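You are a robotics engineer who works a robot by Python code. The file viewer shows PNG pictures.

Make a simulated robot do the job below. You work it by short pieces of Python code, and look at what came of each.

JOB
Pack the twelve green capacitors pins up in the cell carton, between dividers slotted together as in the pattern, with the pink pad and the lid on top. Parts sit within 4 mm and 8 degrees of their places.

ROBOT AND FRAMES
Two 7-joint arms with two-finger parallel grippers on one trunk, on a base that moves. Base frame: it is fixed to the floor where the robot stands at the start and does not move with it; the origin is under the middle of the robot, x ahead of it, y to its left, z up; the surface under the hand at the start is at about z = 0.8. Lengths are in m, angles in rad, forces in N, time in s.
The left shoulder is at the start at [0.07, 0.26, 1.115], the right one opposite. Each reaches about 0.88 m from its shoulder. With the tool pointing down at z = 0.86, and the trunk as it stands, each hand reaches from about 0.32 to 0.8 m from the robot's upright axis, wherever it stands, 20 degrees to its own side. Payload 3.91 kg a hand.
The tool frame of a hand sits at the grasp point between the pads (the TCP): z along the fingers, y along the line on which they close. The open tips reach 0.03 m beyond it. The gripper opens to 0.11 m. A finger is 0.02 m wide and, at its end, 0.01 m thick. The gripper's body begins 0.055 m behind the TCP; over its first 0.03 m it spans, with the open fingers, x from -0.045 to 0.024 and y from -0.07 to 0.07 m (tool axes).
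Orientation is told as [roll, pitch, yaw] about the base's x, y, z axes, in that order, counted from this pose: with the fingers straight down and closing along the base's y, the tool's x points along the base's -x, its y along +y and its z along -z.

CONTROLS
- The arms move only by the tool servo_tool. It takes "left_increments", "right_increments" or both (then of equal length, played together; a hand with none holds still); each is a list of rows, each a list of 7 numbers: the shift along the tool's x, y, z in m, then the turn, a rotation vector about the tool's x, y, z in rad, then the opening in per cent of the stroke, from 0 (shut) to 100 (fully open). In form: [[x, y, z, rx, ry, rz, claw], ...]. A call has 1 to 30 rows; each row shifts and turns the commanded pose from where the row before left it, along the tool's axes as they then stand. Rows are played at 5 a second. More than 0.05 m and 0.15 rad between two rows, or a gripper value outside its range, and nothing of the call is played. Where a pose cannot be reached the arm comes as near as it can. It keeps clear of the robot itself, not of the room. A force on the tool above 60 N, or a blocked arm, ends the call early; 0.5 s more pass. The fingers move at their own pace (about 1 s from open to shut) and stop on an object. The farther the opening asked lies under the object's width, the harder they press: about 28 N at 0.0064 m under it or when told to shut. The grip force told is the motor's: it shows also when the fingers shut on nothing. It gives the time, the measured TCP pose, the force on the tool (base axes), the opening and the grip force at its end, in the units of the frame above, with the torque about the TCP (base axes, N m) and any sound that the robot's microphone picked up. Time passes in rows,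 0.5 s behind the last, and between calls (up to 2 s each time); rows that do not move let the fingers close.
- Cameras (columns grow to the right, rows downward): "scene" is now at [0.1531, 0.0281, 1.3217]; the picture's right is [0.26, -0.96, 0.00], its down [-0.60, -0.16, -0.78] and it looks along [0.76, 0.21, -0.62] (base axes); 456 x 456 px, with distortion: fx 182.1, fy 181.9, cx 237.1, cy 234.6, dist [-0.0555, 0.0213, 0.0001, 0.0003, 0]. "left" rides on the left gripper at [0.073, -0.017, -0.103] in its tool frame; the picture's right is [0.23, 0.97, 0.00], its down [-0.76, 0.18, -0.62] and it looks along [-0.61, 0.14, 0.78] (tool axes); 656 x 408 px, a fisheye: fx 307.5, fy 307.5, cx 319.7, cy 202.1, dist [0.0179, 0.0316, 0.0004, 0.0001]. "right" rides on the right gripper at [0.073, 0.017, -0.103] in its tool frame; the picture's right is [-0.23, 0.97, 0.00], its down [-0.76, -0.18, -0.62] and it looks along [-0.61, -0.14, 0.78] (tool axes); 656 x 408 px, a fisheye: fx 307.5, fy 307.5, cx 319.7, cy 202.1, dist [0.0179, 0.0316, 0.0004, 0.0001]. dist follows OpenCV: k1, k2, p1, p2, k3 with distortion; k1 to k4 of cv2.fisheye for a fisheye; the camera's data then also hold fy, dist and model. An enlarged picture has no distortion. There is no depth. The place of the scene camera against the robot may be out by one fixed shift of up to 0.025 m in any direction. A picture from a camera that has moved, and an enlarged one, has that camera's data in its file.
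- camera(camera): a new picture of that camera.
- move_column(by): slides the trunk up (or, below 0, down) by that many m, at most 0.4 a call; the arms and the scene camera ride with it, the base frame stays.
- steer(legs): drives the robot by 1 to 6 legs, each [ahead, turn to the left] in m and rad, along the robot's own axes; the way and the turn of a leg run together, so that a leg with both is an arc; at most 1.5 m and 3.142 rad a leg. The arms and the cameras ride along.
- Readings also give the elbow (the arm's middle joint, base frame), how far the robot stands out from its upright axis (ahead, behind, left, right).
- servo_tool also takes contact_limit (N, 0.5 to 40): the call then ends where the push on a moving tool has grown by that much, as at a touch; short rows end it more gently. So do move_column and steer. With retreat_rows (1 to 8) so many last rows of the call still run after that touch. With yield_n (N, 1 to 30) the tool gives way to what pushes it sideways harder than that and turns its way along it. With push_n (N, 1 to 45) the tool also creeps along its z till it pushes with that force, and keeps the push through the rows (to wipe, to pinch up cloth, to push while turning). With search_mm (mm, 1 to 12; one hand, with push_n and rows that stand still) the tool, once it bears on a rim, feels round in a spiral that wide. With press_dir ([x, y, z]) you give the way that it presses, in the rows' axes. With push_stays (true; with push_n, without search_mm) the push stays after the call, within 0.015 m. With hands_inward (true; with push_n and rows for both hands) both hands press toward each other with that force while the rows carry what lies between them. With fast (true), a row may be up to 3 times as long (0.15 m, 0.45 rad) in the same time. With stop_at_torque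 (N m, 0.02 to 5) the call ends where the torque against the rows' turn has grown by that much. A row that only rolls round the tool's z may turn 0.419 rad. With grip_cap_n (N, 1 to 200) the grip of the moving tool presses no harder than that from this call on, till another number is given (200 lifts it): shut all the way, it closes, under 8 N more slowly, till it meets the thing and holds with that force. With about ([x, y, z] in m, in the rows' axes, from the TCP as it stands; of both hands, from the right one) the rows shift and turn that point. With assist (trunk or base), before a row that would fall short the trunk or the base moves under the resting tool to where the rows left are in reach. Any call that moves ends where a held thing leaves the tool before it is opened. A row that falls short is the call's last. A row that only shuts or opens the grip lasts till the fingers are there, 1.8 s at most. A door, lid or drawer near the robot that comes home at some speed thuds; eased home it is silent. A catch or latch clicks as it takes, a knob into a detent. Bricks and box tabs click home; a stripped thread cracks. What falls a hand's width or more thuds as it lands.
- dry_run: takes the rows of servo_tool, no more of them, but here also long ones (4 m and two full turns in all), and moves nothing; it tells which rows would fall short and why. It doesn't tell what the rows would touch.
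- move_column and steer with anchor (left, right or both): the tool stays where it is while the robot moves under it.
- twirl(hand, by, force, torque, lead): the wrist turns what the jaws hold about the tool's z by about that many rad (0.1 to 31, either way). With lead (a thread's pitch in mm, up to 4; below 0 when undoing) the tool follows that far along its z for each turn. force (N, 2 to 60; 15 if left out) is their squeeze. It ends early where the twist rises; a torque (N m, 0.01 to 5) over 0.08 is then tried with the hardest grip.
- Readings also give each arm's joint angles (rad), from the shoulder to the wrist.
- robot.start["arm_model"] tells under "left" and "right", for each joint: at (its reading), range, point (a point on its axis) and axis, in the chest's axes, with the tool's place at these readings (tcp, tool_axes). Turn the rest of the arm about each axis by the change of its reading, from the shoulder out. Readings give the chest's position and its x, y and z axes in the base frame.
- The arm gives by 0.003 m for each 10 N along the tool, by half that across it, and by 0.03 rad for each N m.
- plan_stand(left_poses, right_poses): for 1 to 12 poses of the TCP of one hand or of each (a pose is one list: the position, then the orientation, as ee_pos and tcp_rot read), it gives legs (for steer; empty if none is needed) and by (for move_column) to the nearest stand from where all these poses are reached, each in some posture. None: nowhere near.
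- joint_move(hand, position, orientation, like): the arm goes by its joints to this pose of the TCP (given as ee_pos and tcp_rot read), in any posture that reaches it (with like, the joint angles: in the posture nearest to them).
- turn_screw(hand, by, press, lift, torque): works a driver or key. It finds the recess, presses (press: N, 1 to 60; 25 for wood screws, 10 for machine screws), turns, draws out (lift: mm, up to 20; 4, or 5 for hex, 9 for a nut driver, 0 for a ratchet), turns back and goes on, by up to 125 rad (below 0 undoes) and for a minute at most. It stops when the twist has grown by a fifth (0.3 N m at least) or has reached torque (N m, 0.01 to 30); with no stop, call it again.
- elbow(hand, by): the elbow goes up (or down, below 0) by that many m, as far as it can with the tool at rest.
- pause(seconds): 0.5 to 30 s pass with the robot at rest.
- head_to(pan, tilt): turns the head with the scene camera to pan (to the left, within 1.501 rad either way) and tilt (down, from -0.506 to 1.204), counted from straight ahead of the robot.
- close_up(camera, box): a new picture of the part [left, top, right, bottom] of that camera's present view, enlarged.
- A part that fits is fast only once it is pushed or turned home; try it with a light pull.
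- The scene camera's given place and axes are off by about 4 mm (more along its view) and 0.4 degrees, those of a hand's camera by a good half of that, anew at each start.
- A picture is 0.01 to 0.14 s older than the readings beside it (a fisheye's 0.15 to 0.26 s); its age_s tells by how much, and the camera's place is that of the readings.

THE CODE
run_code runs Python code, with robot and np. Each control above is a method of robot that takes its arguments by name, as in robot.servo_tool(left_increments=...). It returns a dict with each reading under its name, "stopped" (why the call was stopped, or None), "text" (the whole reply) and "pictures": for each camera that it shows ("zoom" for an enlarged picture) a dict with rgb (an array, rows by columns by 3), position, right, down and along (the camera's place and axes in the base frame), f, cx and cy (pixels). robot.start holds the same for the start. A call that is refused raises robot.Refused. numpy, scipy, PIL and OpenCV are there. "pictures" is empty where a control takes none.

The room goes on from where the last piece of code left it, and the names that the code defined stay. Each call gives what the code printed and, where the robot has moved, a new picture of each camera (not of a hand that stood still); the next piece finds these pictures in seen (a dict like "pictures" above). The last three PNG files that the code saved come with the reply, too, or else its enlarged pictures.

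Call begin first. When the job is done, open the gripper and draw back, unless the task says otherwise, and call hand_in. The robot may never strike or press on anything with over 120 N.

Request:
begin()

```text
The code runs in /workdir/runs/start0.
t: 0.0
left_ee_pos: [0.5638, 0.265, 1.121]
left_tcp_rot: [0.001, 0.0, 0.0]
left_wrist_force: [-0.2, 0.0, 1.0]
left_ft_torque: [0.0, -0.01, 0.0]
left_width: 0.11
left_grasp_force: 0.0
left_joint angles: [2.372, 0.358, -2.204, 1.381, -1.459, 0.775, 2.391]
left_elbow: [0.3369, 0.3694, 1.3633]
right_ee_pos: [0.5833, -0.2097, 1.0775]
right_tcp_rot: [0.0, 0.0, 0.001]
right_wrist_force: [0.4, 0.2, -0.2]
right_ft_torque: [-0.03, 0.02, -0.02]
right_width: 0.11
right_grasp_force: 0.0
right_joint angles: [2.222, 0.283, -2.073, 1.326, -1.459, 0.67, 2.491]
right_elbow: [0.3745, -0.3386, 1.3268]
trunk travel left (down, up): [-0.625, 0.315]
robot x, y, heading: [0.002, 0.0026, -0.001]
stands out: [0.638, 0.284, 0.453, 0.422]
chest position: [-0.0005, -0.0003, 1.1135]
chest axes: [[1.0, 0.0, -0.0002], [0.0, 1.0, 0.0], [0.0002, 0.0, 1.0]]
head pan, tilt: [0.267, 0.67]
at 0 s; pictures: scene, right, left
```

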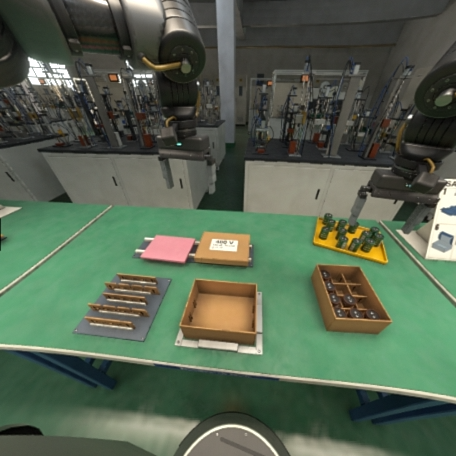

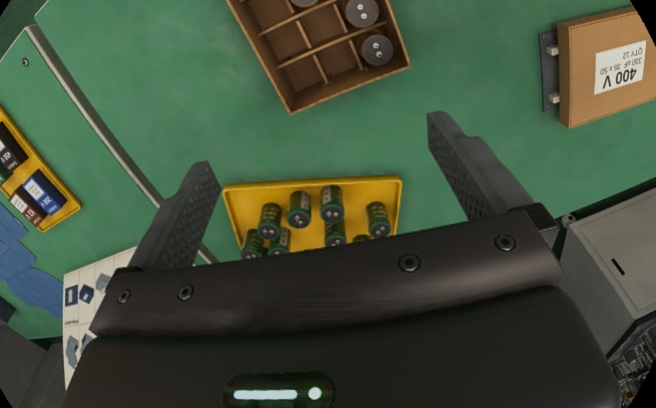

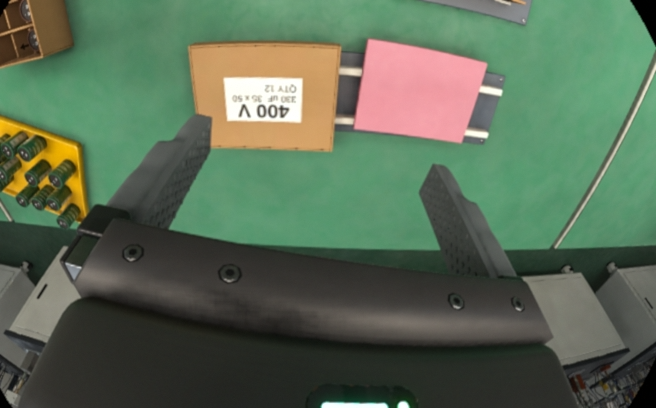

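```python
print(robot.start.keys())
for k,v in robot.start['pictures'].items():
    print(k,{a:(b if a!='rgb' else b.shape) for a,b in v.items()})
from PIL import Image
def cu(cam,box,name=None):
    r=robot.close_up(camera=cam,box=box)
    p=r['pictures']['zoom']
    if name: Image.fromarray(p['rgb']).save(name+'.png')
    return p
a=cu('scene',[65,255,185,355],'a')
b=cu('scene',[165,260,275,360],'b')
c=cu('scene',[300,250,400,345],'c')
print({k:(v if k!='rgb' else v.shape) for k,v in a.items()})
```

```text
dict_keys(['stopped', 'text', 't', 'left_ee_pos', 'left_tcp_rot', 'left_wrist_force', 'left_ft_torque', 'left_width', 'left_grasp_force', 'left_joint angles', 'left_elbow', 'right_ee_pos', 'right_tcp_rot', 'right_wrist_force', 'right_ft_torque', 'right_width', 'right_grasp_force', 'right_joint angles', 'right_elbow', 'trunk travel left (down, up)', 'robot x, y, heading', 'stands out', 'chest position', 'chest axes', 'head pan, tilt', 'pictures', 'arm_model'])
scene {'position': array([0.1531, 0.0281, 1.3217]), 'right': array([ 0.2636, -0.9646,  0.    ]), 'down': array([-0.5994, -0.1638, -0.7835]), 'along': array([ 0.7558,  0.2066, -0.6214]), 'f': 182.1, 'cx': 237.1, 'cy': 234.6, 'fy': 181.9, 'dist': array([-0.0555,  0.0213,  0.0001,  0.0003,  0.    ]), 'model': 'radial', 'age_s': 0.032, 'rgb': (456, 456, 3)}
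right {'position': array([ 0.5118, -0.1923,  1.1797]), 'right': array([ 0.2259,  0.9741, -0.0014]), 'down': array([ 0.7623, -0.1759,  0.6229]), 'along': array([ 0.6065, -0.1419, -0.7823]), 'f': 307.5, 'cx': 319.7, 'cy': 202.1, 'fy': 307.5, 'dist': array([0.0179, 0.0316, 0.0004, 0.0001]), 'model': 'fisheye', 'age_s': 0.189, 'rgb': (408, 656, 3)}
left {'position': array([0.4903, 0.2475, 1.2246]), 'right': array([-2.272e-01,  9.738e-01,  1.000e-04]), 'down': array([0.7615, 0.1775, 0.6234]), 'along': array([ 0.607 ,  0.1418, -0.7819]), 'f': 307.5, 'cx': 319.7, 'cy': 202.1, 'fy': 307.5, 'dist': array([0.0179, 0.0316, 0.0004, 0.0001]), 'model': 'fisheye', 'age_s': 0.219, 'rgb': (408, 656, 3)}
{'position': array([0.1531, 0.0281, 1.3217]), 'right': array([ 0.2636, -0.9646,  0.    ]), 'down': array([-0.5994, -0.1638, -0.7835]), 'along': array([ 0.7558,  0.2066, -0.6214]), 'f': 657.7, 'cx': 645.3, 'cy': -35.0, 'age_s': 0.032, 'rgb': (456, 456, 3)}
at 0 s; pictures: a.png, b.png, c.png
```

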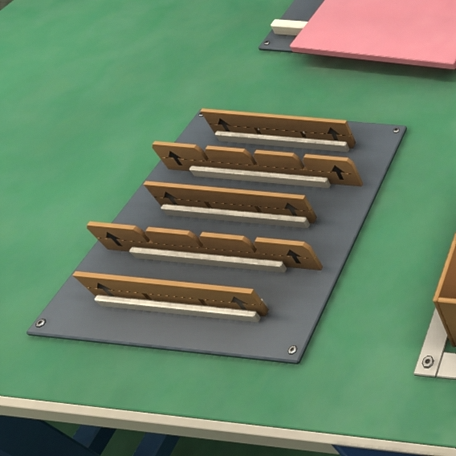

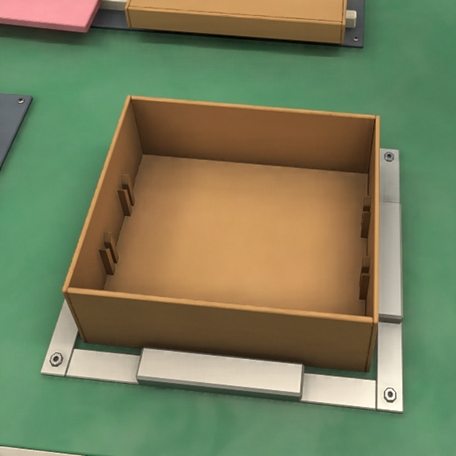

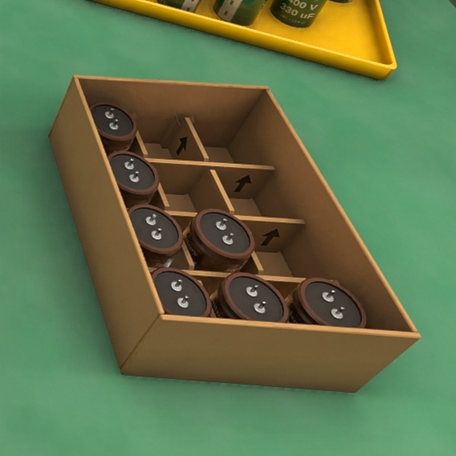

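```python
a=cu('scene',[305,195,395,285],'a')
b=cu('scene',[130,200,260,290],'b')
c=cu('scene',[385,165,456,275],'c')
```

```text
at 0 s; pictures: a.png, b.png, c.png
```

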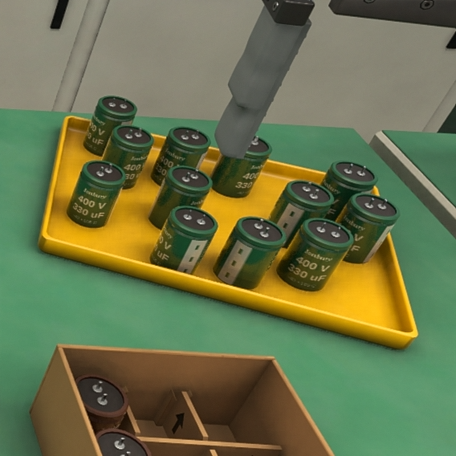

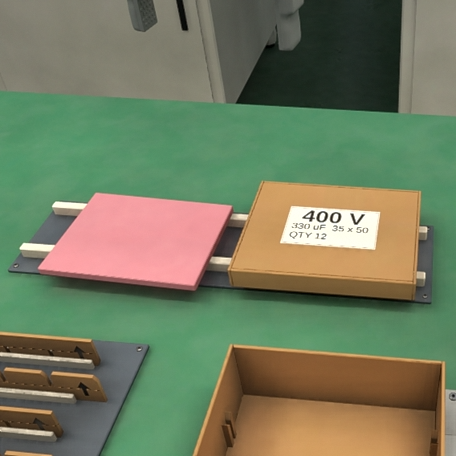

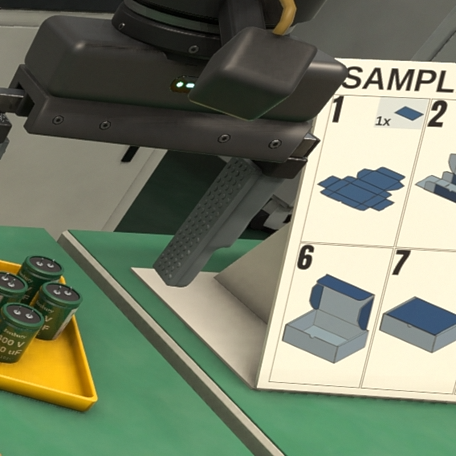

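```python
import cv2, time
from scipy.spatial.transform import Rotation as Rot
np.set_printoptions(precision=4,suppress=True)
R0=np.diag([-1.,1,-1])
def rpy2R(rpy): return Rot.from_euler('xyz',rpy).as_matrix()@R0
def R2rpy(R): return Rot.from_matrix(R@R0.T).as_euler('xyz')
def camR(p): return np.array([p['right'],p['down'],p['along']]).T
def ray(p,uv):
    uv=np.array(uv,float).reshape(-1,1,2)
    K=np.array([[p['f'],0,p['cx']],[0,p.get('fy',p['f']),p['cy']],[0,0,1]])
    m=p.get('model')
    if m=='fisheye': n=cv2.fisheye.undistortPoints(uv,K,np.array(p['dist'],float))
    elif m=='radial': n=cv2.undistortPointsIter(uv,K,np.array(p['dist'],float),None,None,(3,100,1e-9))
    else: n=(uv-np.array([p['cx'],p['cy']]))/p['f']
    n=n.reshape(-1,2)
    d=np.c_[n,np.ones(len(n))]@camR(p).T
    return d/np.linalg.norm(d,axis=1,keepdims=True)
def bp(p,uv,z):
    d=ray(p,uv); o=np.array(p['position'])
    t=(z-o[2])/d[:,2]
    r=o+d*t[:,None]
    return r[0] if np.array(uv).ndim==1 else r
def proj(p,X):
    X=np.array(X,float); one=X.ndim==1; X=X.reshape(-1,3)
    c=(X-np.array(p['position']))@camR(p)
    K=np.array([[p['f'],0,p['cx']],[0,p.get('fy',p['f']),p['cy']],[0,0,1]])
    m=p.get('model')
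    if m=='fisheye':
        r=np.hypot(c[:,0],c[:,1]); th=np.arctan2(r,c[:,2]); k=p['dist']
        td=th*(1+k[0]*th**2+k[1]*th**4+k[2]*th**6+k[3]*th**8)
        u=np.c_[K[0,0]*td*c[:,0]/r+K[0,2],K[1,1]*td*c[:,1]/r+K[1,2]]
    elif m=='radial':
        u=cv2.projectPoints(c,np.zeros(3),np.zeros(3),K,np.array(p['dist'],float))[0].reshape(-1,2)
    else: u=c[:,:2]/c[:,2:]*p['f']+np.array([p['cx'],p['cy']])
    return u[0] if one else u
def tri(obs):
    A=np.zeros((3,3));b=np.zeros(3)
    for p,uv in obs:
        d=ray(p,uv)[0];M=np.eye(3)-np.outer(d,d);A+=M;b+=M@np.array(p['position'])
    X=np.linalg.solve(A,b)
    return X,[np.round(proj(p,X)-np.array(uv),1) for p,uv in obs]
S0=robot.start['pictures']
sc=S0['scene'];L0=S0['left'];Rr0=S0['right']
# lid corners
for nm,us,ul in [('lid far-left',bp,None)][:0]: pass
print('lid',tri([(b,(262,181)),(L0,(333,151))]),tri([(b,(421,191)),(L0,(198,147))]),tri([(b,(229,270)),(L0,(341,45))]),tri([(b,(416,285)),(L0,(188,45))]))
print('pad',tri([(b,(96,193)),(L0,(462,143))]),tri([(b,(232,206)),(L0,(354,129))]),tri([(b,(39,268)),(L0,(487,62))]),tri([(b,(196,286)),(L0,(368,39))]))
print('carton',bp(sc,[(195,280),(257,284),(257,331),(180,325)],0.86))
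print('rack',bp(sc,[(118,274),(171,279),(144,341),(73,332)],0.803))
print('pattern',bp(sc,[(316,265),(359,266),(392,322),(334,318)],0.86))
print('tray',bp(sc,[(316,218),(380,228),(388,261),(313,240)],0.815))
print(robot.start['arm_model'])
```

```text
lid (array([0.6721, 0.3073, 0.8812]), [array([-0.1,  0. ]), array([-0.,  0.])]) (array([0.7088, 0.1288, 0.8743]), [array([-1.2,  1. ]), array([-1. ,  0.9])]) (array([0.5413, 0.2854, 0.8709]), [array([ 1.7, -0.4]), array([ 1.5, -0.5])]) (array([0.5764, 0.1051, 0.8617]), [array([-1.7,  1.1]), array([-1.3,  0.9])])
pad (array([0.6203, 0.4887, 0.8642]), [array([5.9, 0.7]), array([ 4.4, -0.1])]) (array([0.642 , 0.3306, 0.8637]), [array([ 2.2, -0.6]), array([ 1.9, -0.7])]) (array([0.5039, 0.4767, 0.8568]), [array([7.9, 1.2]), array([ 5.7, -0. ])]) (array([0.5281, 0.3171, 0.8525]), [array([ 3. , -0.5]), array([ 2.5, -0.7])])
carton [[0.46   0.2481 0.86  ]
 [0.4965 0.0591 0.86  ]
 [0.3579 0.0332 0.86  ]
 [0.3203 0.2239 0.86  ]]
rack [[0.4444 0.5605 0.803 ]
 [0.4787 0.3592 0.803 ]
 [0.2751 0.3202 0.803 ]
 [0.2396 0.5278 0.803 ]]
pattern [[ 0.6247 -0.1211  0.86  ]
 [ 0.6578 -0.2651  0.86  ]
 [ 0.4681 -0.3025  0.86  ]
 [ 0.4417 -0.1564  0.86  ]]
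tray [[ 1.0079 -0.1568  0.815 ]
 [ 1.0008 -0.4552  0.815 ]
 [ 0.7646 -0.4117  0.815 ]
 [ 0.82   -0.1321  0.815 ]]
{'left': {'at': [2.37138, 0.35762, -2.20505, 1.37986, -1.45997, 0.7751, 2.39162], 'range': [[-1.15192, 2.96706], [-0.40143, 2.56563], [-2.56563, 2.56563], [0.03491, 2.51327], [-1.46608, 1.46608], [-2.00713, 2.00713], [-3.00197, 3.00197]], 'point': [[0.0698, 0.1878, 0.0001], [0.0698, 0.2601, 0.0001], [0.1438, 0.2999, 0.0764], [0.3358, 0.3692, 0.2481], [0.5224, 0.2278, 0.2515], [0.5621, 0.2648, 0.1962], [0.5621, 0.2648, 0.1412]], 'axis': [[0.0, -1.0, 0.0], [-0.718, 0.0, 0.6961], [-0.652, -0.3501, -0.6725], [0.4339, 0.5551, -0.7097], [-0.5222, -0.4869, -0.7002], [-0.6817, 0.7317, -0.0004], [-0.0006, 0.0, 1.0]], 'slides': [False, False, False, False, False, False, False], 'tcp': [0.5622, 0.2648, 0.0062], 'tool_axes': [[-1.0, -0.0001, -0.0006], [-0.0001, 1.0, 0.0], [0.0006, 0.0, -1.0]]}, 'right': {'at': [2.22163, 0.28327, -2.07258, 1.3268, -1.45997, 0.67021, 2.49128], 'range': [[-1.15192, 2.96706], [-0.40143, 2.56563], [-2.56563, 2.56563], [0.03491, 2.51327], [-1.46608, 1.46608], [-2.00713, 2.00713], [-3.00197, 3.00197]], 'point': [[0.0698, -0.1878, 0.0001], [0.0698, -0.2602, 0.0001], [0.1565, -0.2919, 0.0661], [0.3738, -0.3399, 0.213], [0.5455, -0.1807, 0.2122], [0.5839, -0.2098, 0.1514], [0.5839, -0.2098, 0.0964]], 'axis': [[0.0, -1.0, 0.0], [0.6061, 0.0, -0.7954], [0.7637, -0.2795, 0.5819], [-0.4244, 0.4618, 0.7789], [0.6236, -0.4746, 0.6212], [0.6055, 0.7958, 0.0001], [0.0001, 0.0001, -1.0]], 'slides': [False, False, False, False, False, False, False], 'tcp': [0.5839, -0.2098, -0.0386], 'tool_axes': [[-1.0, 0.0, -0.0001], [0.0, 1.0, 0.0001], [0.0001, 0.0001, -1.0]]}}
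at 0 s; pictures: none, as the robot has not moved
```

```python
ST={'r':robot.start}
def upd(r):
    if 'left_ee_pos' in r: ST['r']=r
    return r
def pose(h):
    r=ST['r']; return np.array(r[h+'_ee_pos']),rpy2R(r[h+'_tcp_rot'])
CL={'left':100.,'right':100.}
def mkrows(p0,Ra,wps,claw,step=0.04,rstep=0.12):
    rows=[];p=p0.copy();R=Ra.copy()
    for (p1,R1) in wps:
        p1=np.array(p1,float)
        rv=Rot.from_matrix(R.T@R1).as_rotvec()
        n=int(max(1,np.ceil(np.linalg.norm(p1-p)/step),np.ceil(np.linalg.norm(rv)/rstep)))
        d=(p1-p)/n
        for i in range(n):
            rows.append(list(R.T@d)+list(rv/n)+[claw]); R=R@Rot.from_rotvec(rv/n).as_matrix()
        p=p1
    return [[float(x) for x in r] for r in rows]
def info(h,r=None):
    r=r or ST['r']
    print(h,'t',r.get('t'),'pos',np.array(r[h+'_ee_pos']),'rpy',np.array(r[h+'_tcp_rot']),'F',r[h+'_wrist_force'],'T',r[h+'_ft_torque'],'w',r[h+'_width'],'g',r[h+'_grasp_force'],'stop',r['stopped'])
def path(h,wps,claw=None,step=0.04,rstep=0.12,hold=0,quiet=False,**kw):
    if claw is None: claw=CL[h]
    CL[h]=claw
    p,R=pose(h)
    wps=[(w[0],R if w[1] is None else w[1]) for w in wps]
    rows=mkrows(p,R,wps,claw,step,rstep)+[[0,0,0,0,0,0,claw]]*hold
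    for i in range(0,len(rows),30):
        r=upd(robot.servo_tool(**{h+'_increments':rows[i:i+30]},**kw))
        if r['stopped']: break
    if not quiet or r['stopped']: info(h,r)
    return r
def go(h,p,R=None,**kw): return path(h,[(p,R)],**kw)
def dry(h,wps):
    p,R=pose(h)
    rows=mkrows(p,R,wps,CL[h],0.2,0.5)
    r=robot.dry_run(**{h+'_increments':rows}); print(r['text']); return r
def Ry(yaw,pitch=0,roll=0): return rpy2R([roll,pitch,yaw])
r=dry('left',[([0.45,0.16,1.05],Ry(0.2,0.4))])
r=go('left',[0.45,0.16,1.05],Ry(0.2,0.4))
print(r['text']); print(r['pictures'].keys())
```

```text
left hand would fall short: row 1 (row 1: joint 5, 7 at its end (1 is at the shoulder); short by 0.004 m and 0.0 rad; another posture of the arm reaches the last pose; with assist the robot looks for a place from which the rows are in reach)
left t 1.7 pos [0.4502 0.1616 1.0542] rpy [-0.001  0.388  0.194] F [-0.4, 1.1, 0.2] T [0.0, 0.03, 0.01] w 0.11 g 0.0 stop None
t: 1.7
left_ee_pos: [0.4502, 0.1616, 1.0542]
left_tcp_rot: [-0.001, 0.388, 0.194]
left_wrist_force: [-0.4, 1.1, 0.2]
left_ft_torque: [0.0, 0.03, 0.01]
left_width: 0.11
left_grasp_force: 0.0
left_joint angles: [2.175, 0.363, -1.908, 1.698, -1.45, 0.93, 3.014]
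left_elbow: [0.3746, 0.3655, 1.3164]
left hand out of reach, approached as far as the arm can: row 5 (row 5: joint 5, 7 at its end (1 is at the shoulder); short by 0.005 m and 0.017 rad)
right_ee_pos: [0.5829, -0.2099, 1.0775]
right_tcp_rot: [0.0, 0.0, 0.001]
right_wrist_force: [0.5, 0.2, 0.0]
right_ft_torque: [-0.01, -0.01, 0.03]
right_width: 0.11
right_grasp_force: 0.1
right_joint angles: [2.22, 0.283, -2.073, 1.326, -1.459, 0.67, 2.492]
right_elbow: [0.3745, -0.3386, 1.3268]
left joints allow a turn about the tool's z of: [6.283, 0.0]
trunk travel left (down, up): [-0.625, 0.315]
robot x, y, heading: [0.002, 0.0026, -0.001]
stands out: [0.638, 0.284, 0.439, 0.422]
chest position: [-0.0006, -0.0003, 1.1156]
chest axes: [[1.0, 0.0001, 0.0005], [-0.0001, 1.0, 0.0003], [-0.0005, -0.0003, 1.0]]
head pan, tilt: [0.267, 0.67]
dict_keys([])
at 2 s; pictures: scene, left
```

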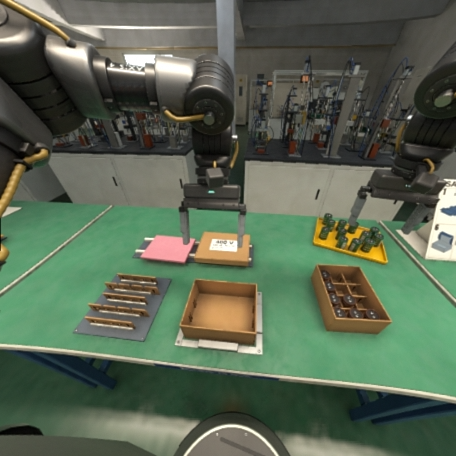

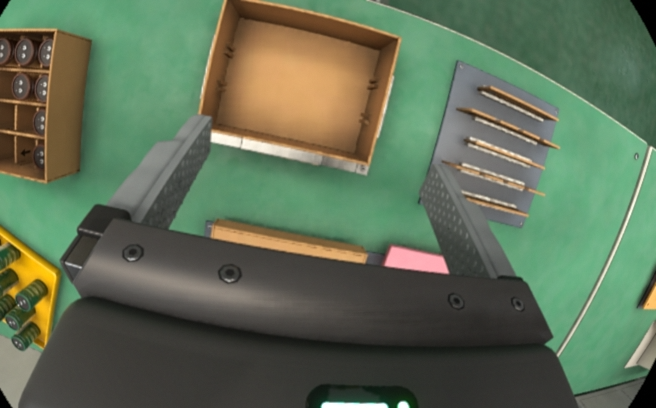

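```python
AM=robot.start['arm_model']
def fk(h,q,chest=None):
    m=AM[h];T=np.eye(4);pts=[]
    for i in range(7):
        a=np.array(m['axis'][i]);a=a/np.linalg.norm(a);pt=np.array(m['point'][i])
        pts.append(T[:3,:3]@pt+T[:3,3])
        Rr=Rot.from_rotvec(a*(q[i]-m['at'][i])).as_matrix()
        M=np.eye(4);M[:3,:3]=Rr;M[:3,3]=pt-Rr@pt
        T=T@M
    p=T[:3,:3]@np.array(m['tcp'])+T[:3,3];R=T[:3,:3]@np.array(m['tool_axes']).T
    if chest is None: chest=(np.array(ST['r']['chest position']),np.array(ST['r']['chest axes']).T)
    c,C=chest
    return C@p+c,C@R,np.array(pts)@C.T+c
print(fk('left',ST['r']['left_joint angles']),pose('left'))
from scipy.optimize import least_squares
def ik(h,p,R,q0,chest=None,w=0.002):
    lo,hi=np.array(AM[h]['range']).T
    def f(q):
        a,B,_=fk(h,q,chest)
        return np.r_[(a-p)*3,Rot.from_matrix(B@R.T).as_rotvec(),w*(q-(lo+hi)/2)/(hi-lo)*2]
    s=least_squares(f,np.clip(q0,lo+.03,hi-.03),bounds=(lo+.02,hi-.02))
    return s.x,np.linalg.norm(s.fun[:6])
V={}
V['c1']=cu('left',[180,0,420,190],'a')
V['r1']=cu('left',[410,50,580,230],'b')
print({k:(v if k!='rgb' else v.shape) for k,v in V['c1'].items()})
```

```text
(array([0.4508, 0.1618, 1.054 ]), array([[-0.9082, -0.1929, -0.3713],
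       [-0.1777,  0.9812, -0.0752],
       [ 0.3788, -0.0023, -0.9255]]), array([[0.0692, 0.1875, 1.1158],
       [0.0692, 0.2598, 1.1158],
       [0.1564, 0.3002, 1.1761],
       [0.3745, 0.3668, 1.3145],
       [0.4841, 0.1608, 1.296 ],
       [0.5214, 0.176 , 1.2298],
       [0.5009, 0.1719, 1.1789]])) (array([0.4502, 0.1616, 1.0542]), array([[-0.9083, -0.1932, -0.371 ],
       [-0.1785,  0.9812, -0.0739],
       [ 0.3783, -0.0009, -0.9257]]))
{'position': array([0.4269, 0.1392, 1.1773]), 'right': array([-0.3946,  0.9148,  0.0856]), 'down': array([0.8893, 0.3568, 0.286 ]), 'along': array([ 0.2312,  0.189 , -0.9544]), 'f': 687.4, 'cx': 387.4, 'cy': 621.6, 'age_s': 0.218, 'rgb': (656, 656, 3)}
at 2 s; pictures: a.png, b.png
```

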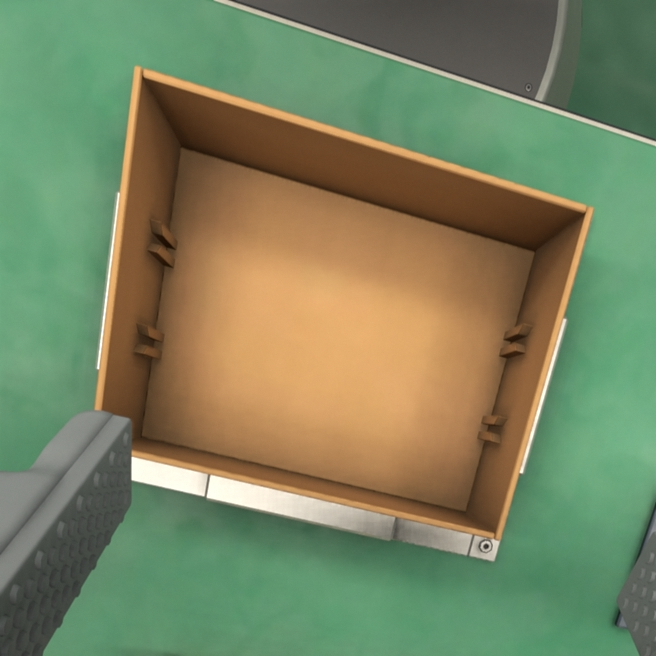

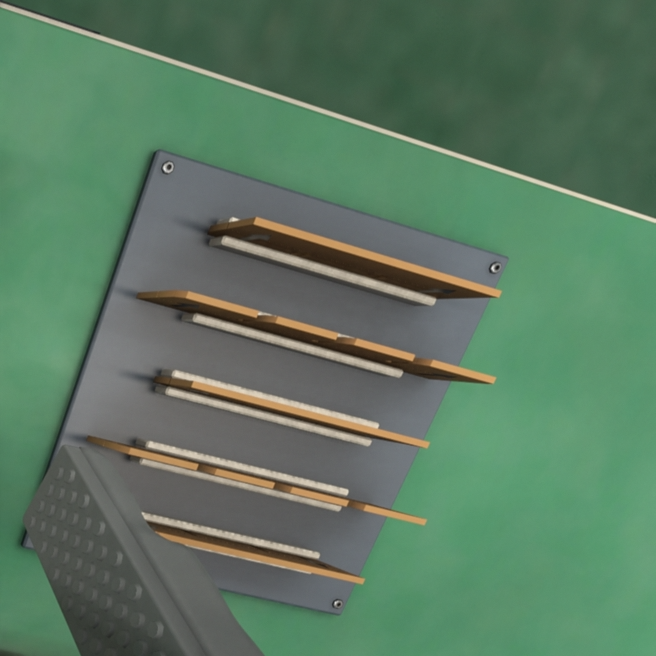

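```python
V['t0']=cu('right',[210,150,420,290],'a')
V['p0']=cu('right',[220,0,420,130],'b')
V['s_t']=cu('scene',[305,195,395,285],'c')
for h,p,yaw in [('left',[0.36,0.44,0.86],-1.4),('left',[0.41,0.14,0.86],-1.4),('left',[0.41,0.14,0.86],0.2),('left',[0.41,0.14,0.86],-2.94),('right',[0.41,0.14,0.87],0.2),('right',[0.41,0.14,0.87],1.77),('right',[0.8,-0.25,0.87],0)]:
    for dz in [-0.1,0,0.1,0.2]:
        q0=np.array(robot.start[h+'_joint angles']);q0[6]+= (yaw if h=='left' else -yaw)
        q,e=ik(h,np.array(p),Ry(yaw),q0,(np.array([0,0,1.1135+dz]),np.eye(3)))
        print(h,p,yaw,dz,q.round(2),round(e,4))
```

```text
left [0.36, 0.44, 0.86] -1.4 -0.1 [ 2.55  1.17 -2.37  2.3  -1.45  0.34  1.18] 0.0
left [0.36, 0.44, 0.86] -1.4 0 [ 1.96  1.27 -2.01  2.28 -1.45  0.04  1.16] 0.0
left [0.36, 0.44, 0.86] -1.4 0.1 [ 1.16  1.26 -1.41  2.15 -1.45 -0.23  1.03] 0.0
left [0.36, 0.44, 0.86] -1.4 0.2 [ 0.87  1.18 -1.37  1.93 -1.22 -0.39  0.83] 0.0
left [0.41, 0.14, 0.86] -1.4 -0.1 [ 2.11  0.37 -1.86  2.22 -1.2   0.35  2.01] 0.0
left [0.41, 0.14, 0.86] -1.4 0 [ 1.88  0.34 -1.95  2.21 -1.18  0.07  2.  ] 0.0
left [0.41, 0.14, 0.86] -1.4 0.1 [ 1.61  0.32 -1.99  2.08 -1.19 -0.16  1.89] 0.0
left [0.41, 0.14, 0.86] -1.4 0.2 [ 1.31  0.34 -1.93  1.86 -1.21 -0.36  1.67] 0.0
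left [0.41, 0.14, 0.86] 0.2 -0.1 [ 1.97  0.42 -1.78  1.82 -1.45  0.47  2.98] 0.3228
left [0.41, 0.14, 0.86] 0.2 0 [ 1.61  0.49 -1.65  1.86 -1.45  0.13  2.98] 0.3089
left [0.41, 0.14, 0.86] 0.2 0.1 [ 1.28  0.48 -1.55  1.83 -1.45 -0.2   2.98] 0.2284
left [0.41, 0.14, 0.86] 0.2 0.2 [ 1.03  0.42 -1.5   1.73 -1.45 -0.48  2.98] 0.0963
left [0.41, 0.14, 0.86] -2.94 -0.1 [ 2.11  0.37 -1.87  2.22 -1.19  0.35  0.47] 0.0
left [0.41, 0.14, 0.86] -2.94 0 [ 1.89  0.33 -1.97  2.21 -1.17  0.07  0.46] 0.0
left [0.41, 0.14, 0.86] -2.94 0.1 [ 1.63  0.32 -2.02  2.08 -1.17 -0.16  0.35] 0.0
left [0.41, 0.14, 0.86] -2.94 0.2 [ 1.35  0.32 -1.99  1.87 -1.16 -0.34  0.15] 0.0
right [0.41, 0.14, 0.87] 0.2 -0.1 [ 1.98 -0.38 -1.67  1.27 -1.45  0.47  2.98] 0.0823
right [0.41, 0.14, 0.87] 0.2 0 [ 1.7  -0.38 -1.68  1.27 -1.45  0.2   2.98] 0.0813
right [0.41, 0.14, 0.87] 0.2 0.1 [ 1.44 -0.38 -1.71  1.24 -1.45 -0.08  2.98] 0.0211
right [0.41, 0.14, 0.87] 0.2 0.2 [ 1.14 -0.38 -1.62  1.01 -1.45 -0.4   2.74] 0.0051
right [0.41, 0.14, 0.87] 1.77 -0.1 [ 2.13 -0.36 -1.82  1.48 -1.15  0.56  1.69] 0.0
right [0.41, 0.14, 0.87] 1.77 0 [ 1.84 -0.38 -1.83  1.45 -1.25  0.29  1.65] 0.0
right [0.41, 0.14, 0.87] 1.77 0.1 [ 1.46 -0.38 -1.73  1.28 -1.43 -0.06  1.46] 0.0
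right [0.41, 0.14, 0.87] 1.77 0.2 [ 1.14 -0.38 -1.62  1.01 -1.45 -0.4   1.17] 0.0051
right [0.8, -0.25, 0.87] 0 -0.1 [ 1.85  0.01 -2.55  0.48 -1.1   0.93  2.21] 0.23
right [0.8, -0.25, 0.87] 0 0 [ 1.68  0.01 -2.55  0.41 -0.99  0.88  2.26] 0.2062
right [0.8, -0.25, 0.87] 0 0.1 [ 1.52  0.   -2.55  0.35 -0.86  0.81  2.32] 0.2195
right [0.8, -0.25, 0.87] 0 0.2 [ 1.36  0.   -2.55  0.29 -0.73  0.73  2.38] 0.2712
at 2 s; pictures: a.png, b.png, c.png
```

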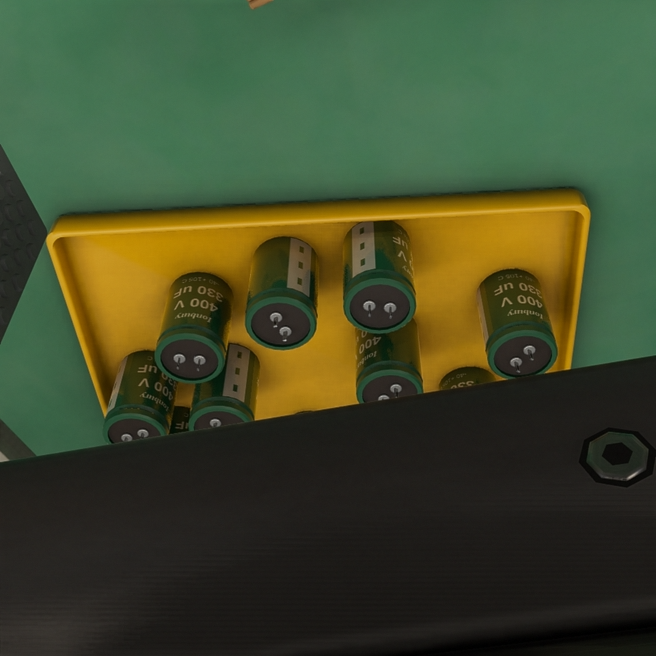

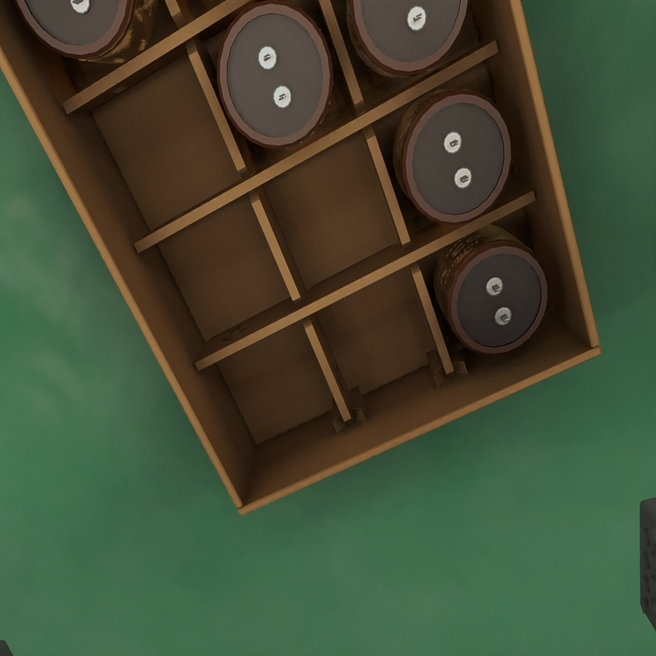

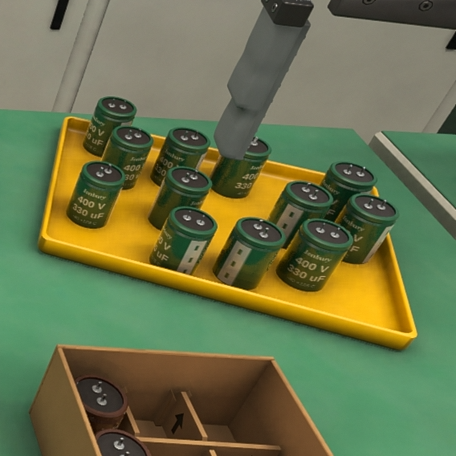

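```python
t0=V['t0'];s=V['s_t']
print(tri([(t0,(586,205)),(s,(42,238))]));print(tri([(t0,(51,233)),(s,(414,339))]))
print(tri([(t0,(521,354)),(s,(103,170))]));print(tri([(t0,(190,358)),(s,(331,233))]))
sb=cu('scene',[165,260,275,360]);c1=V['c1']
for a_,b_ in [((138,68),(377,320)),((592,208),(64,290)),((499,537),(130,97))]: print(tri([(c1,a_),(sb,b_)]))
sr=cu('scene',[65,255,185,355]);r1=V['r1']
for a_,b_ in [((167,167),(292,349)),((495,267),(40,323)),((337,603),(201,115))]: print(tri([(r1,a_),(sr,b_)]))
```

```text
(array([ 0.7743, -0.1317,  0.833 ]), [array([11.8,  9.3]), array([4.7, 7.1])])
(array([ 0.7179, -0.3785,  0.847 ]), [array([-0.7,  0. ]), array([-0.5, -0.1])])
(array([ 0.8235, -0.1731,  0.8758]), [array([13.2, 12.3]), array([5.2, 8.6])])
(array([ 0.7669, -0.3202,  0.8937]), [array([3.2, 1.2]), array([2.1, 1.1])])
(array([0.3434, 0.034 , 0.8803]), [array([-0.2,  0.1]), array([-0.1,  0.1])])
(array([0.3118, 0.2101, 0.8809]), [array([11.8,  1.1]), array([7.9, 1.1])])
(array([0.4428, 0.2293, 0.8914]), [array([9.3, 1.5]), array([5.6, 0.9])])
(array([0.2774, 0.3163, 0.814 ]), [array([16.1,  2.2]), array([10. ,  2.8])])
(array([0.2429, 0.507 , 0.8096]), [array([22.2,  4.9]), array([11.9,  6.5])])
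(array([0.4296, 0.5372, 0.8124]), [array([19. ,  9.2]), array([8.8, 6.6])])
at 2 s; pictures: 016_zoom.png, 017_zoom.png
```

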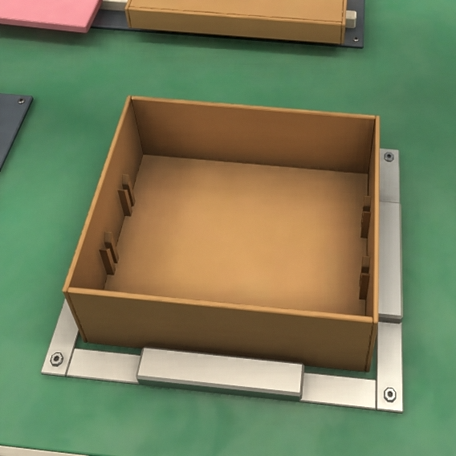

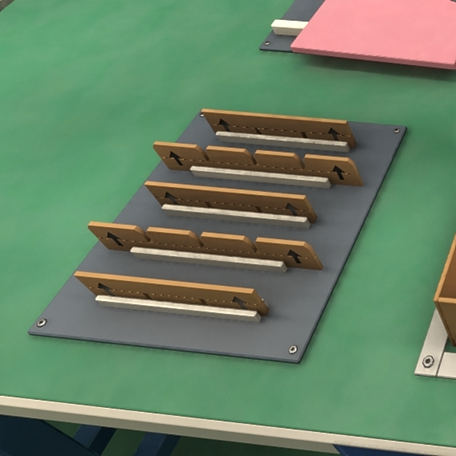

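```python
dry('left',[([0.42,0.35,1.03],Ry(-0.7)),([0.37,0.50,0.99],Ry(-1.4))])
r=path('left',[([0.42,0.35,1.03],Ry(-0.7)),([0.37,0.50,0.99],Ry(-1.4))],hold=2)
print(r['left_joint angles'],r['chest position'])
```

```text
left hand would fall short: row 4 (row 4: joint 3, 5 at its end (1 is at the shoulder); short by 0.019 m and 0.07 rad; another posture of the arm reaches the last pose; with assist the robot looks for a place from which the rows are in reach)
left t 5.2 pos [0.3779 0.4834 0.9923] rpy [-0.007  0.    -1.323] F [-0.8, -0.2, 0.4] T [0.03, -0.01, -0.01] w 0.11 g 0.0 stop None
[2.704, 1.14, -2.536, 2.105, -1.477, 0.403, 1.019] [0.0008, -0.0012, 1.1151]
at 5 s; pictures: scene, left
```

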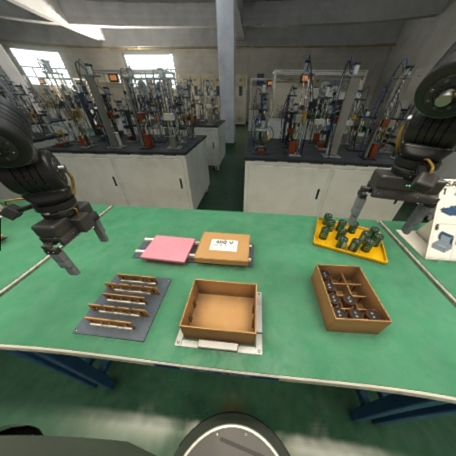

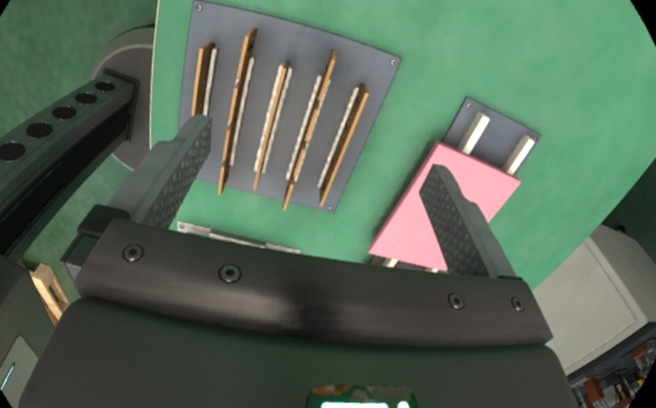

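```python
V['r2']=cu('left',[170,0,410,220],'a')
rng=np.random.default_rng(0)
def iks(h,p,R,chest,n=12):
    lo,hi=np.array(AM[h]['range']).T;out=[]
    for i in range(n):
        q,e=ik(h,np.array(p),R,rng.uniform(lo,hi),chest,w=0.01)
        if e<0.004:
            m=min((q-lo).min(),(hi-q).min())
            if not any(np.abs(q-o[1]).max()<0.3 for o in out): out.append((m,q,fk(h,q,chest)[2][3]))
    return sorted(out,key=lambda x:-x[0])
for dz in [0.1,0.2,0.3]:
  for h,p,yaw in [('left',[0.30,0.42,0.87],-1.4),('left',[0.30,0.42,0.98],-1.4),('left',[0.40,0.14,0.87],-1.4),('left',[0.40,0.14,0.98],-2.94)]:
    print(dz,p,yaw)
    for m,q,el in iks(h,p,Ry(yaw),(np.array([0,0,1.1135+dz]),np.eye(3)),8): print('   ',round(m,2),q.round(2),el.round(2))
```

```text
0.1 [0.3, 0.42, 0.87] -1.4
    0.13 [-0.94  2.22  0.08  2.38 -0.6  -0.31  1.18] [0.28 0.56 1.33]
    0.02 [ 2.    0.26  2.55  2.38  0.46 -0.32  1.1 ] [0.41 0.37 1.34]
    0.02 [ 1.19  1.32 -1.48  2.4  -1.45 -0.27  1.22] [0.18 0.62 1.17]
0.1 [0.3, 0.42, 0.98] -1.4
0.1 [0.4, 0.14, 0.87] -1.4
    0.29 [ 1.65  0.32 -2.01  2.14 -1.18 -0.15  1.94] [0.44 0.35 1.23]
0.1 [0.4, 0.14, 0.98] -2.94
    0.26 [ 1.94  0.34 -1.95  2.26 -1.16  0.12  0.51] [0.42 0.36 1.34]
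0.2 [0.3, 0.42, 0.87] -1.4
    0.25 [ 0.8   1.24 -1.38  2.16 -1.22 -0.49  0.97] [0.18 0.61 1.21]
    0.02 [ 1.63  0.16  2.55  2.17  0.66 -0.44  1.23] [0.44 0.34 1.31]
0.2 [0.3, 0.42, 0.98] -1.4
    0.11 [-0.9   2.23  0.07  2.4  -0.61 -0.29  1.19] [0.27 0.56 1.44]
    0.02 [ 1.29  1.33 -1.56  2.42 -1.45 -0.24  1.24] [0.19 0.62 1.28]
    0.02 [ 2.04  0.26  2.55  2.4   0.44 -0.3   1.1 ] [0.4  0.38 1.45]
0.2 [0.4, 0.14, 0.87] -1.4
    0.26 [ 1.35  0.33 -1.96  1.92 -1.2  -0.35  1.74] [0.43 0.36 1.22]
0.2 [0.4, 0.14, 0.98] -2.94
    0.31 [ 1.69  0.31 -2.02  2.15 -1.16 -0.13  0.42] [0.44 0.35 1.34]
0.3 [0.3, 0.42, 0.87] -1.4
    0.52 [ 0.57  1.12 -1.35  1.87 -0.95 -0.56  0.68] [0.18 0.59 1.26]
    0.02 [ 1.34  0.07  2.55  1.89  0.69 -0.49  1.46] [0.43 0.3  1.3 ]
0.3 [0.3, 0.42, 0.98] -1.4
    0.22 [ 0.82  1.25 -1.38  2.18 -1.25 -0.47  1.  ] [0.18 0.61 1.32]
    0.02 [ 1.66  0.17  2.55  2.2   0.64 -0.43  1.21] [0.44 0.34 1.42]
0.3 [0.4, 0.14, 0.87] -1.4
    0.28 [ 1.02  0.35 -1.77  1.62 -1.19 -0.53  1.39] [0.38 0.36 1.22]
0.3 [0.4, 0.14, 0.98] -2.94
    0.31 [ 1.41  0.32 -2.01  1.95 -1.16 -0.32  0.23] [0.43 0.35 1.34]
at 5 s; pictures: a.png
```

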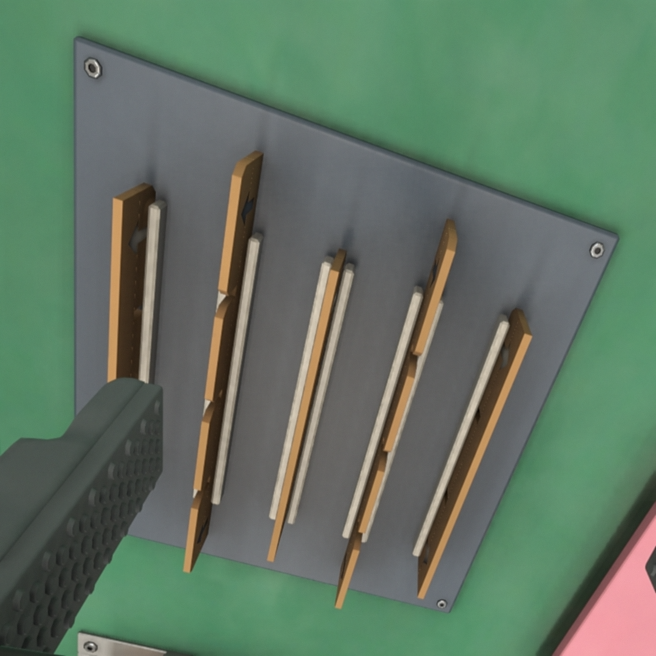

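```python
r=upd(robot.move_column(by=0.27)); info('left');info('right');print(r['chest position'])
def snap(h):
    r=robot.camera(camera=h); return r['pictures'][h]
def zoom_at(h,X,half=55,full=None,name=None):
    full=full or snap(h)
    u=proj(full,X)
    W,H=full['rgb'].shape[1],full['rgb'].shape[0]
    if not(0<u[0]<W and 0<u[1]<H): return None
    box=[max(0,u[0]-half),max(0,u[1]-half),min(W,u[0]+half),min(H,u[1]+half)]
    return cu(h,[int(round(x)) for x in box],name)
def ortho(p,c,yaw,wx,wy,res,z=None):
    # top-down picture on the plane z: up = +x(local), left = +y(local)
    c=np.array(c,float); 
    nx,ny=int(round(wx/res)),int(round(wy/res))
    a=(nx/2-np.arange(nx)-.5)*res; b=(ny/2-np.arange(ny)-.5)*res
    A,B=np.meshgrid(a,b,indexing='ij')
    ex=np.array([np.cos(yaw),np.sin(yaw),0]);ey=np.array([-np.sin(yaw),np.cos(yaw),0])
    X=c+A[...,None]*ex+B[...,None]*ey
    u=proj(p,X.reshape(-1,3)).reshape(nx,ny,2).astype(np.float32)
    im=cv2.remap(p['rgb'],u[...,0],u[...,1],cv2.INTER_CUBIC)
    inv=lambda col,row: c+(nx/2-row-.5)*res*ex+(ny/2-col-.5)*res*ey
    return im,inv
def save(im,n): Image.fromarray(im).save(n+'.png')
r=go('left',[0.37,0.52,1.0],Ry(-1.4),hold=2);print(r['left_joint angles'])
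V['r3']=cu('left',[170,0,440,240],'a')
print(tri([(V['r2'],(93,68)),(V['r1'],(495,267))]),tri([(V['r2'],(597,250)),(V['r1'],(337,603))]))
```

```text
left t 9.1 pos [0.3786 0.4845 1.26  ] rpy [-0.007  0.    -1.331] F [0.5, -0.4, -0.3] T [0.01, 0.01, 0.0] w 0.11 g 0.1 stop None
right t 9.1 pos [ 0.5852 -0.2088  1.3453] rpy [0.    0.002 0.001] F [0.1, -0.7, 0.6] T [-0.06, 0.01, 0.02] w 0.11 g 0.0 stop None
[0.0005, 0.0011, 1.3833]
left t 11.6 pos [0.3714 0.519  1.0041] rpy [ 0.008  0.003 -1.393] F [0.6, -0.5, -0.2] T [0.02, 0.01, 0.03] w 0.11 g 0.1 stop None
[1.765, 1.311, -2.255, 1.92, -1.08, -0.124, 0.74]
(array([0.2477, 0.4929, 0.8108]), [array([-3.5, -1.2]), array([-1.8,  2.1])]) (array([0.4302, 0.5248, 0.8109]), [array([-2.3, -0.7]), array([-0.3,  1.7])])
at 12 s; pictures: scene, right, left, a.png
```

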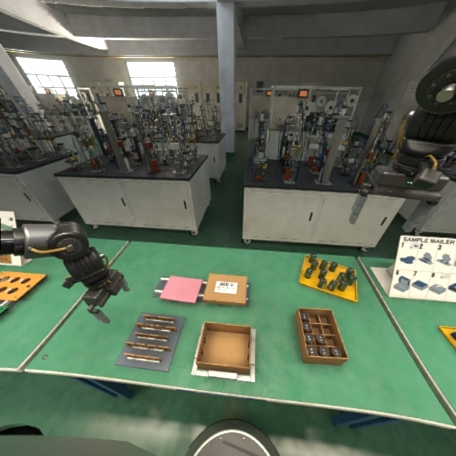

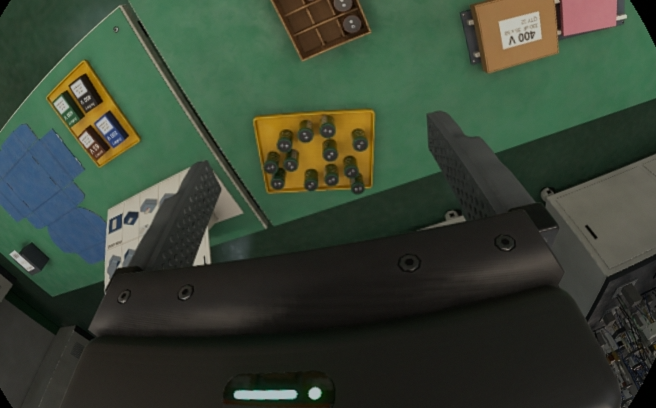

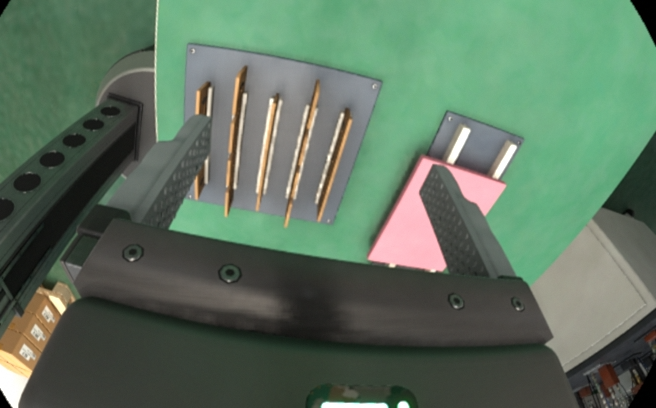

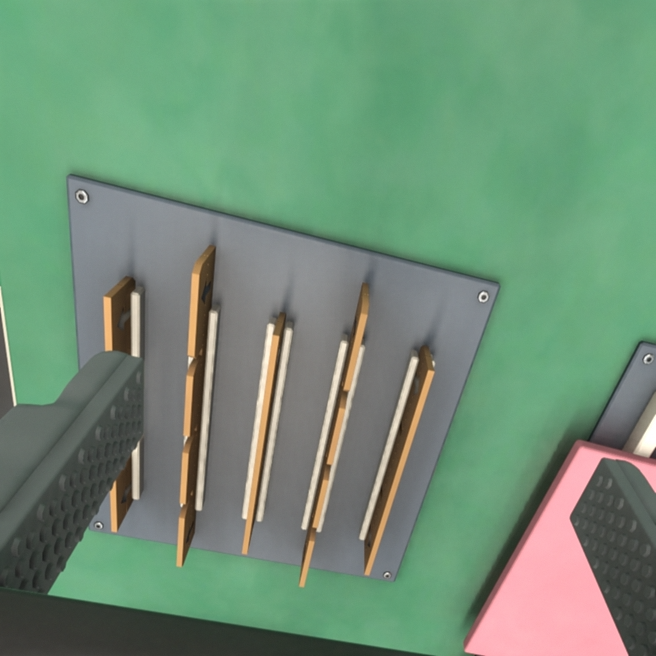

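```python
def settle(h,p,R,tol=0.0006,n=3,**kw):
    for i in range(n):
        a,B=pose(h)
        if np.linalg.norm(a-np.array(p))<tol and np.linalg.norm(Rot.from_matrix(B.T@R).as_rotvec())<0.003: break
        r=go(h,p,R,quiet=True,hold=1,**kw)
        if r['stopped']: break
    info(h)
SC={'rA':[0.2477,0.4929,0.811],'rB':[0.4302,0.5248,0.811]}
r3=V['r3']
SC['rC']=bp(r3,(387,575),0.811);SC['rD']=bp(r3,(99,525),0.811);SC['pA']=bp(r3,(648,358),0.811)
SC['jA']=bp(V['r2'],(90,647),0.811);SC['jB']=bp(V['c1'],(485,546),0.811)
print(SC)
def find_screw(p,X,w=0.024,res=0.0001):
    im,inv=ortho(p,X,0,w,w,res)
    g=im.astype(np.float32).mean(2)
    n=41;yy,xx=np.mgrid[-n:n+1,-n:n+1];rr=np.hypot(xx,yy)*res
    T=np.where(rr<0.0013,-1.,np.where(rr<0.0027,1.,np.where(rr<0.0036,-0.3,0))).astype(np.float32)
    T=cv2.GaussianBlur(T,(0,0),2)
    m=cv2.matchTemplate(g,T,cv2.TM_CCOEFF_NORMED)
    _,mx,_,(c,r)=cv2.minMaxLoc(m);c+=n;r+=n
    v=im.copy();cv2.drawMarker(v,(c,r),(255,0,0),cv2.MARKER_CROSS,12,1)
    return proj(p,inv(c,r)),mx,v
OBS=[]
def survey(h,tag,names=None,thr=0.5):
    full=snap(h);tiles=[];out=[]
    for k in (names or SC):
        p=zoom_at(h,SC[k],55,full)
        if p is None: continue
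        u,mx,v=find_screw(p,SC[k])
        cv2.putText(v,'%s %s %.2f'%(tag,k,mx),(2,14),0,0.5,(255,255,0),1)
        tiles.append(cv2.resize(v,(160,160),interpolation=cv2.INTER_AREA))
        if mx>thr: OBS.append(dict(h=h,tag=tag,k=k,p={a:b for a,b in p.items() if a!='rgb'},u=u,mx=mx));out.append((k,bp(p,u,0.811)[:2].round(4).tolist()))
    print(tag,out)
    return tiles
def sheet(tiles,name,n=7):
    while len(tiles)%n: tiles=tiles+[np.zeros_like(tiles[0])]
    save(np.vstack([np.hstack(tiles[i:i+n]) for i in range(0,len(tiles),n)]),name)
sheet(survey('left','v1'),'a')
```

```text
{'rA': [0.2477, 0.4929, 0.811], 'rB': [0.4302, 0.5248, 0.811], 'rC': array([0.4613, 0.3454, 0.811 ]), 'rD': array([0.2803, 0.3142, 0.811 ]), 'pA': array([0.5227, 0.5335, 0.811 ]), 'jA': array([0.2992, 0.2212, 0.811 ]), 'jB': array([0.456 , 0.2444, 0.811 ])}
v1 [('rA', [0.248, 0.495]), ('rB', [0.43, 0.5268]), ('rC', [0.4617, 0.3449]), ('rD', [0.2798, 0.3132]), ('pA', [0.5235, 0.5331])]
at 12 s; pictures: a.png
```

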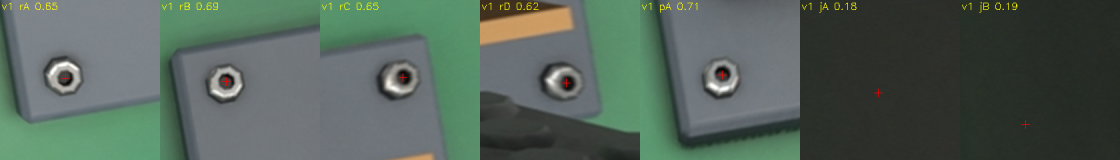

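```python
SC['jD']=np.array([0.328,0.023,0.811]);SC['jC']=np.array([0.485,0.046,0.811])
tiles=[]
go('left',[0.39,0.40,1.02],Ry(-1.4),hold=3);tiles+=survey('left','v2')
go('left',[0.40,0.22,1.0],Ry(-1.42),hold=3);tiles+=survey('left','v3')
V['c3']=cu('left',[150,0,440,240],'b')
sheet(tiles,'a')
```

```text
left t 13.1 pos [0.3883 0.3991 1.0184] rpy [ 0.    -0.004 -1.399] F [0.1, 0.4, 0.5] T [0.03, 0.0, -0.01] w 0.11 g 0.1 stop None
v2 [('rC', [0.4609, 0.3436]), ('rD', [0.2795, 0.3123]), ('pA', [0.5227, 0.5313])]
left t 15.3 pos [0.4016 0.2209 1.001 ] rpy [-0.002  0.003 -1.426] F [-0.2, 0.8, 0.2] T [-0.01, -0.02, 0.01] w 0.11 g 0.1 stop None
v3 [('jB', [0.4575, 0.2459])]
at 15 s; pictures: scene, left, b.png, a.png
```

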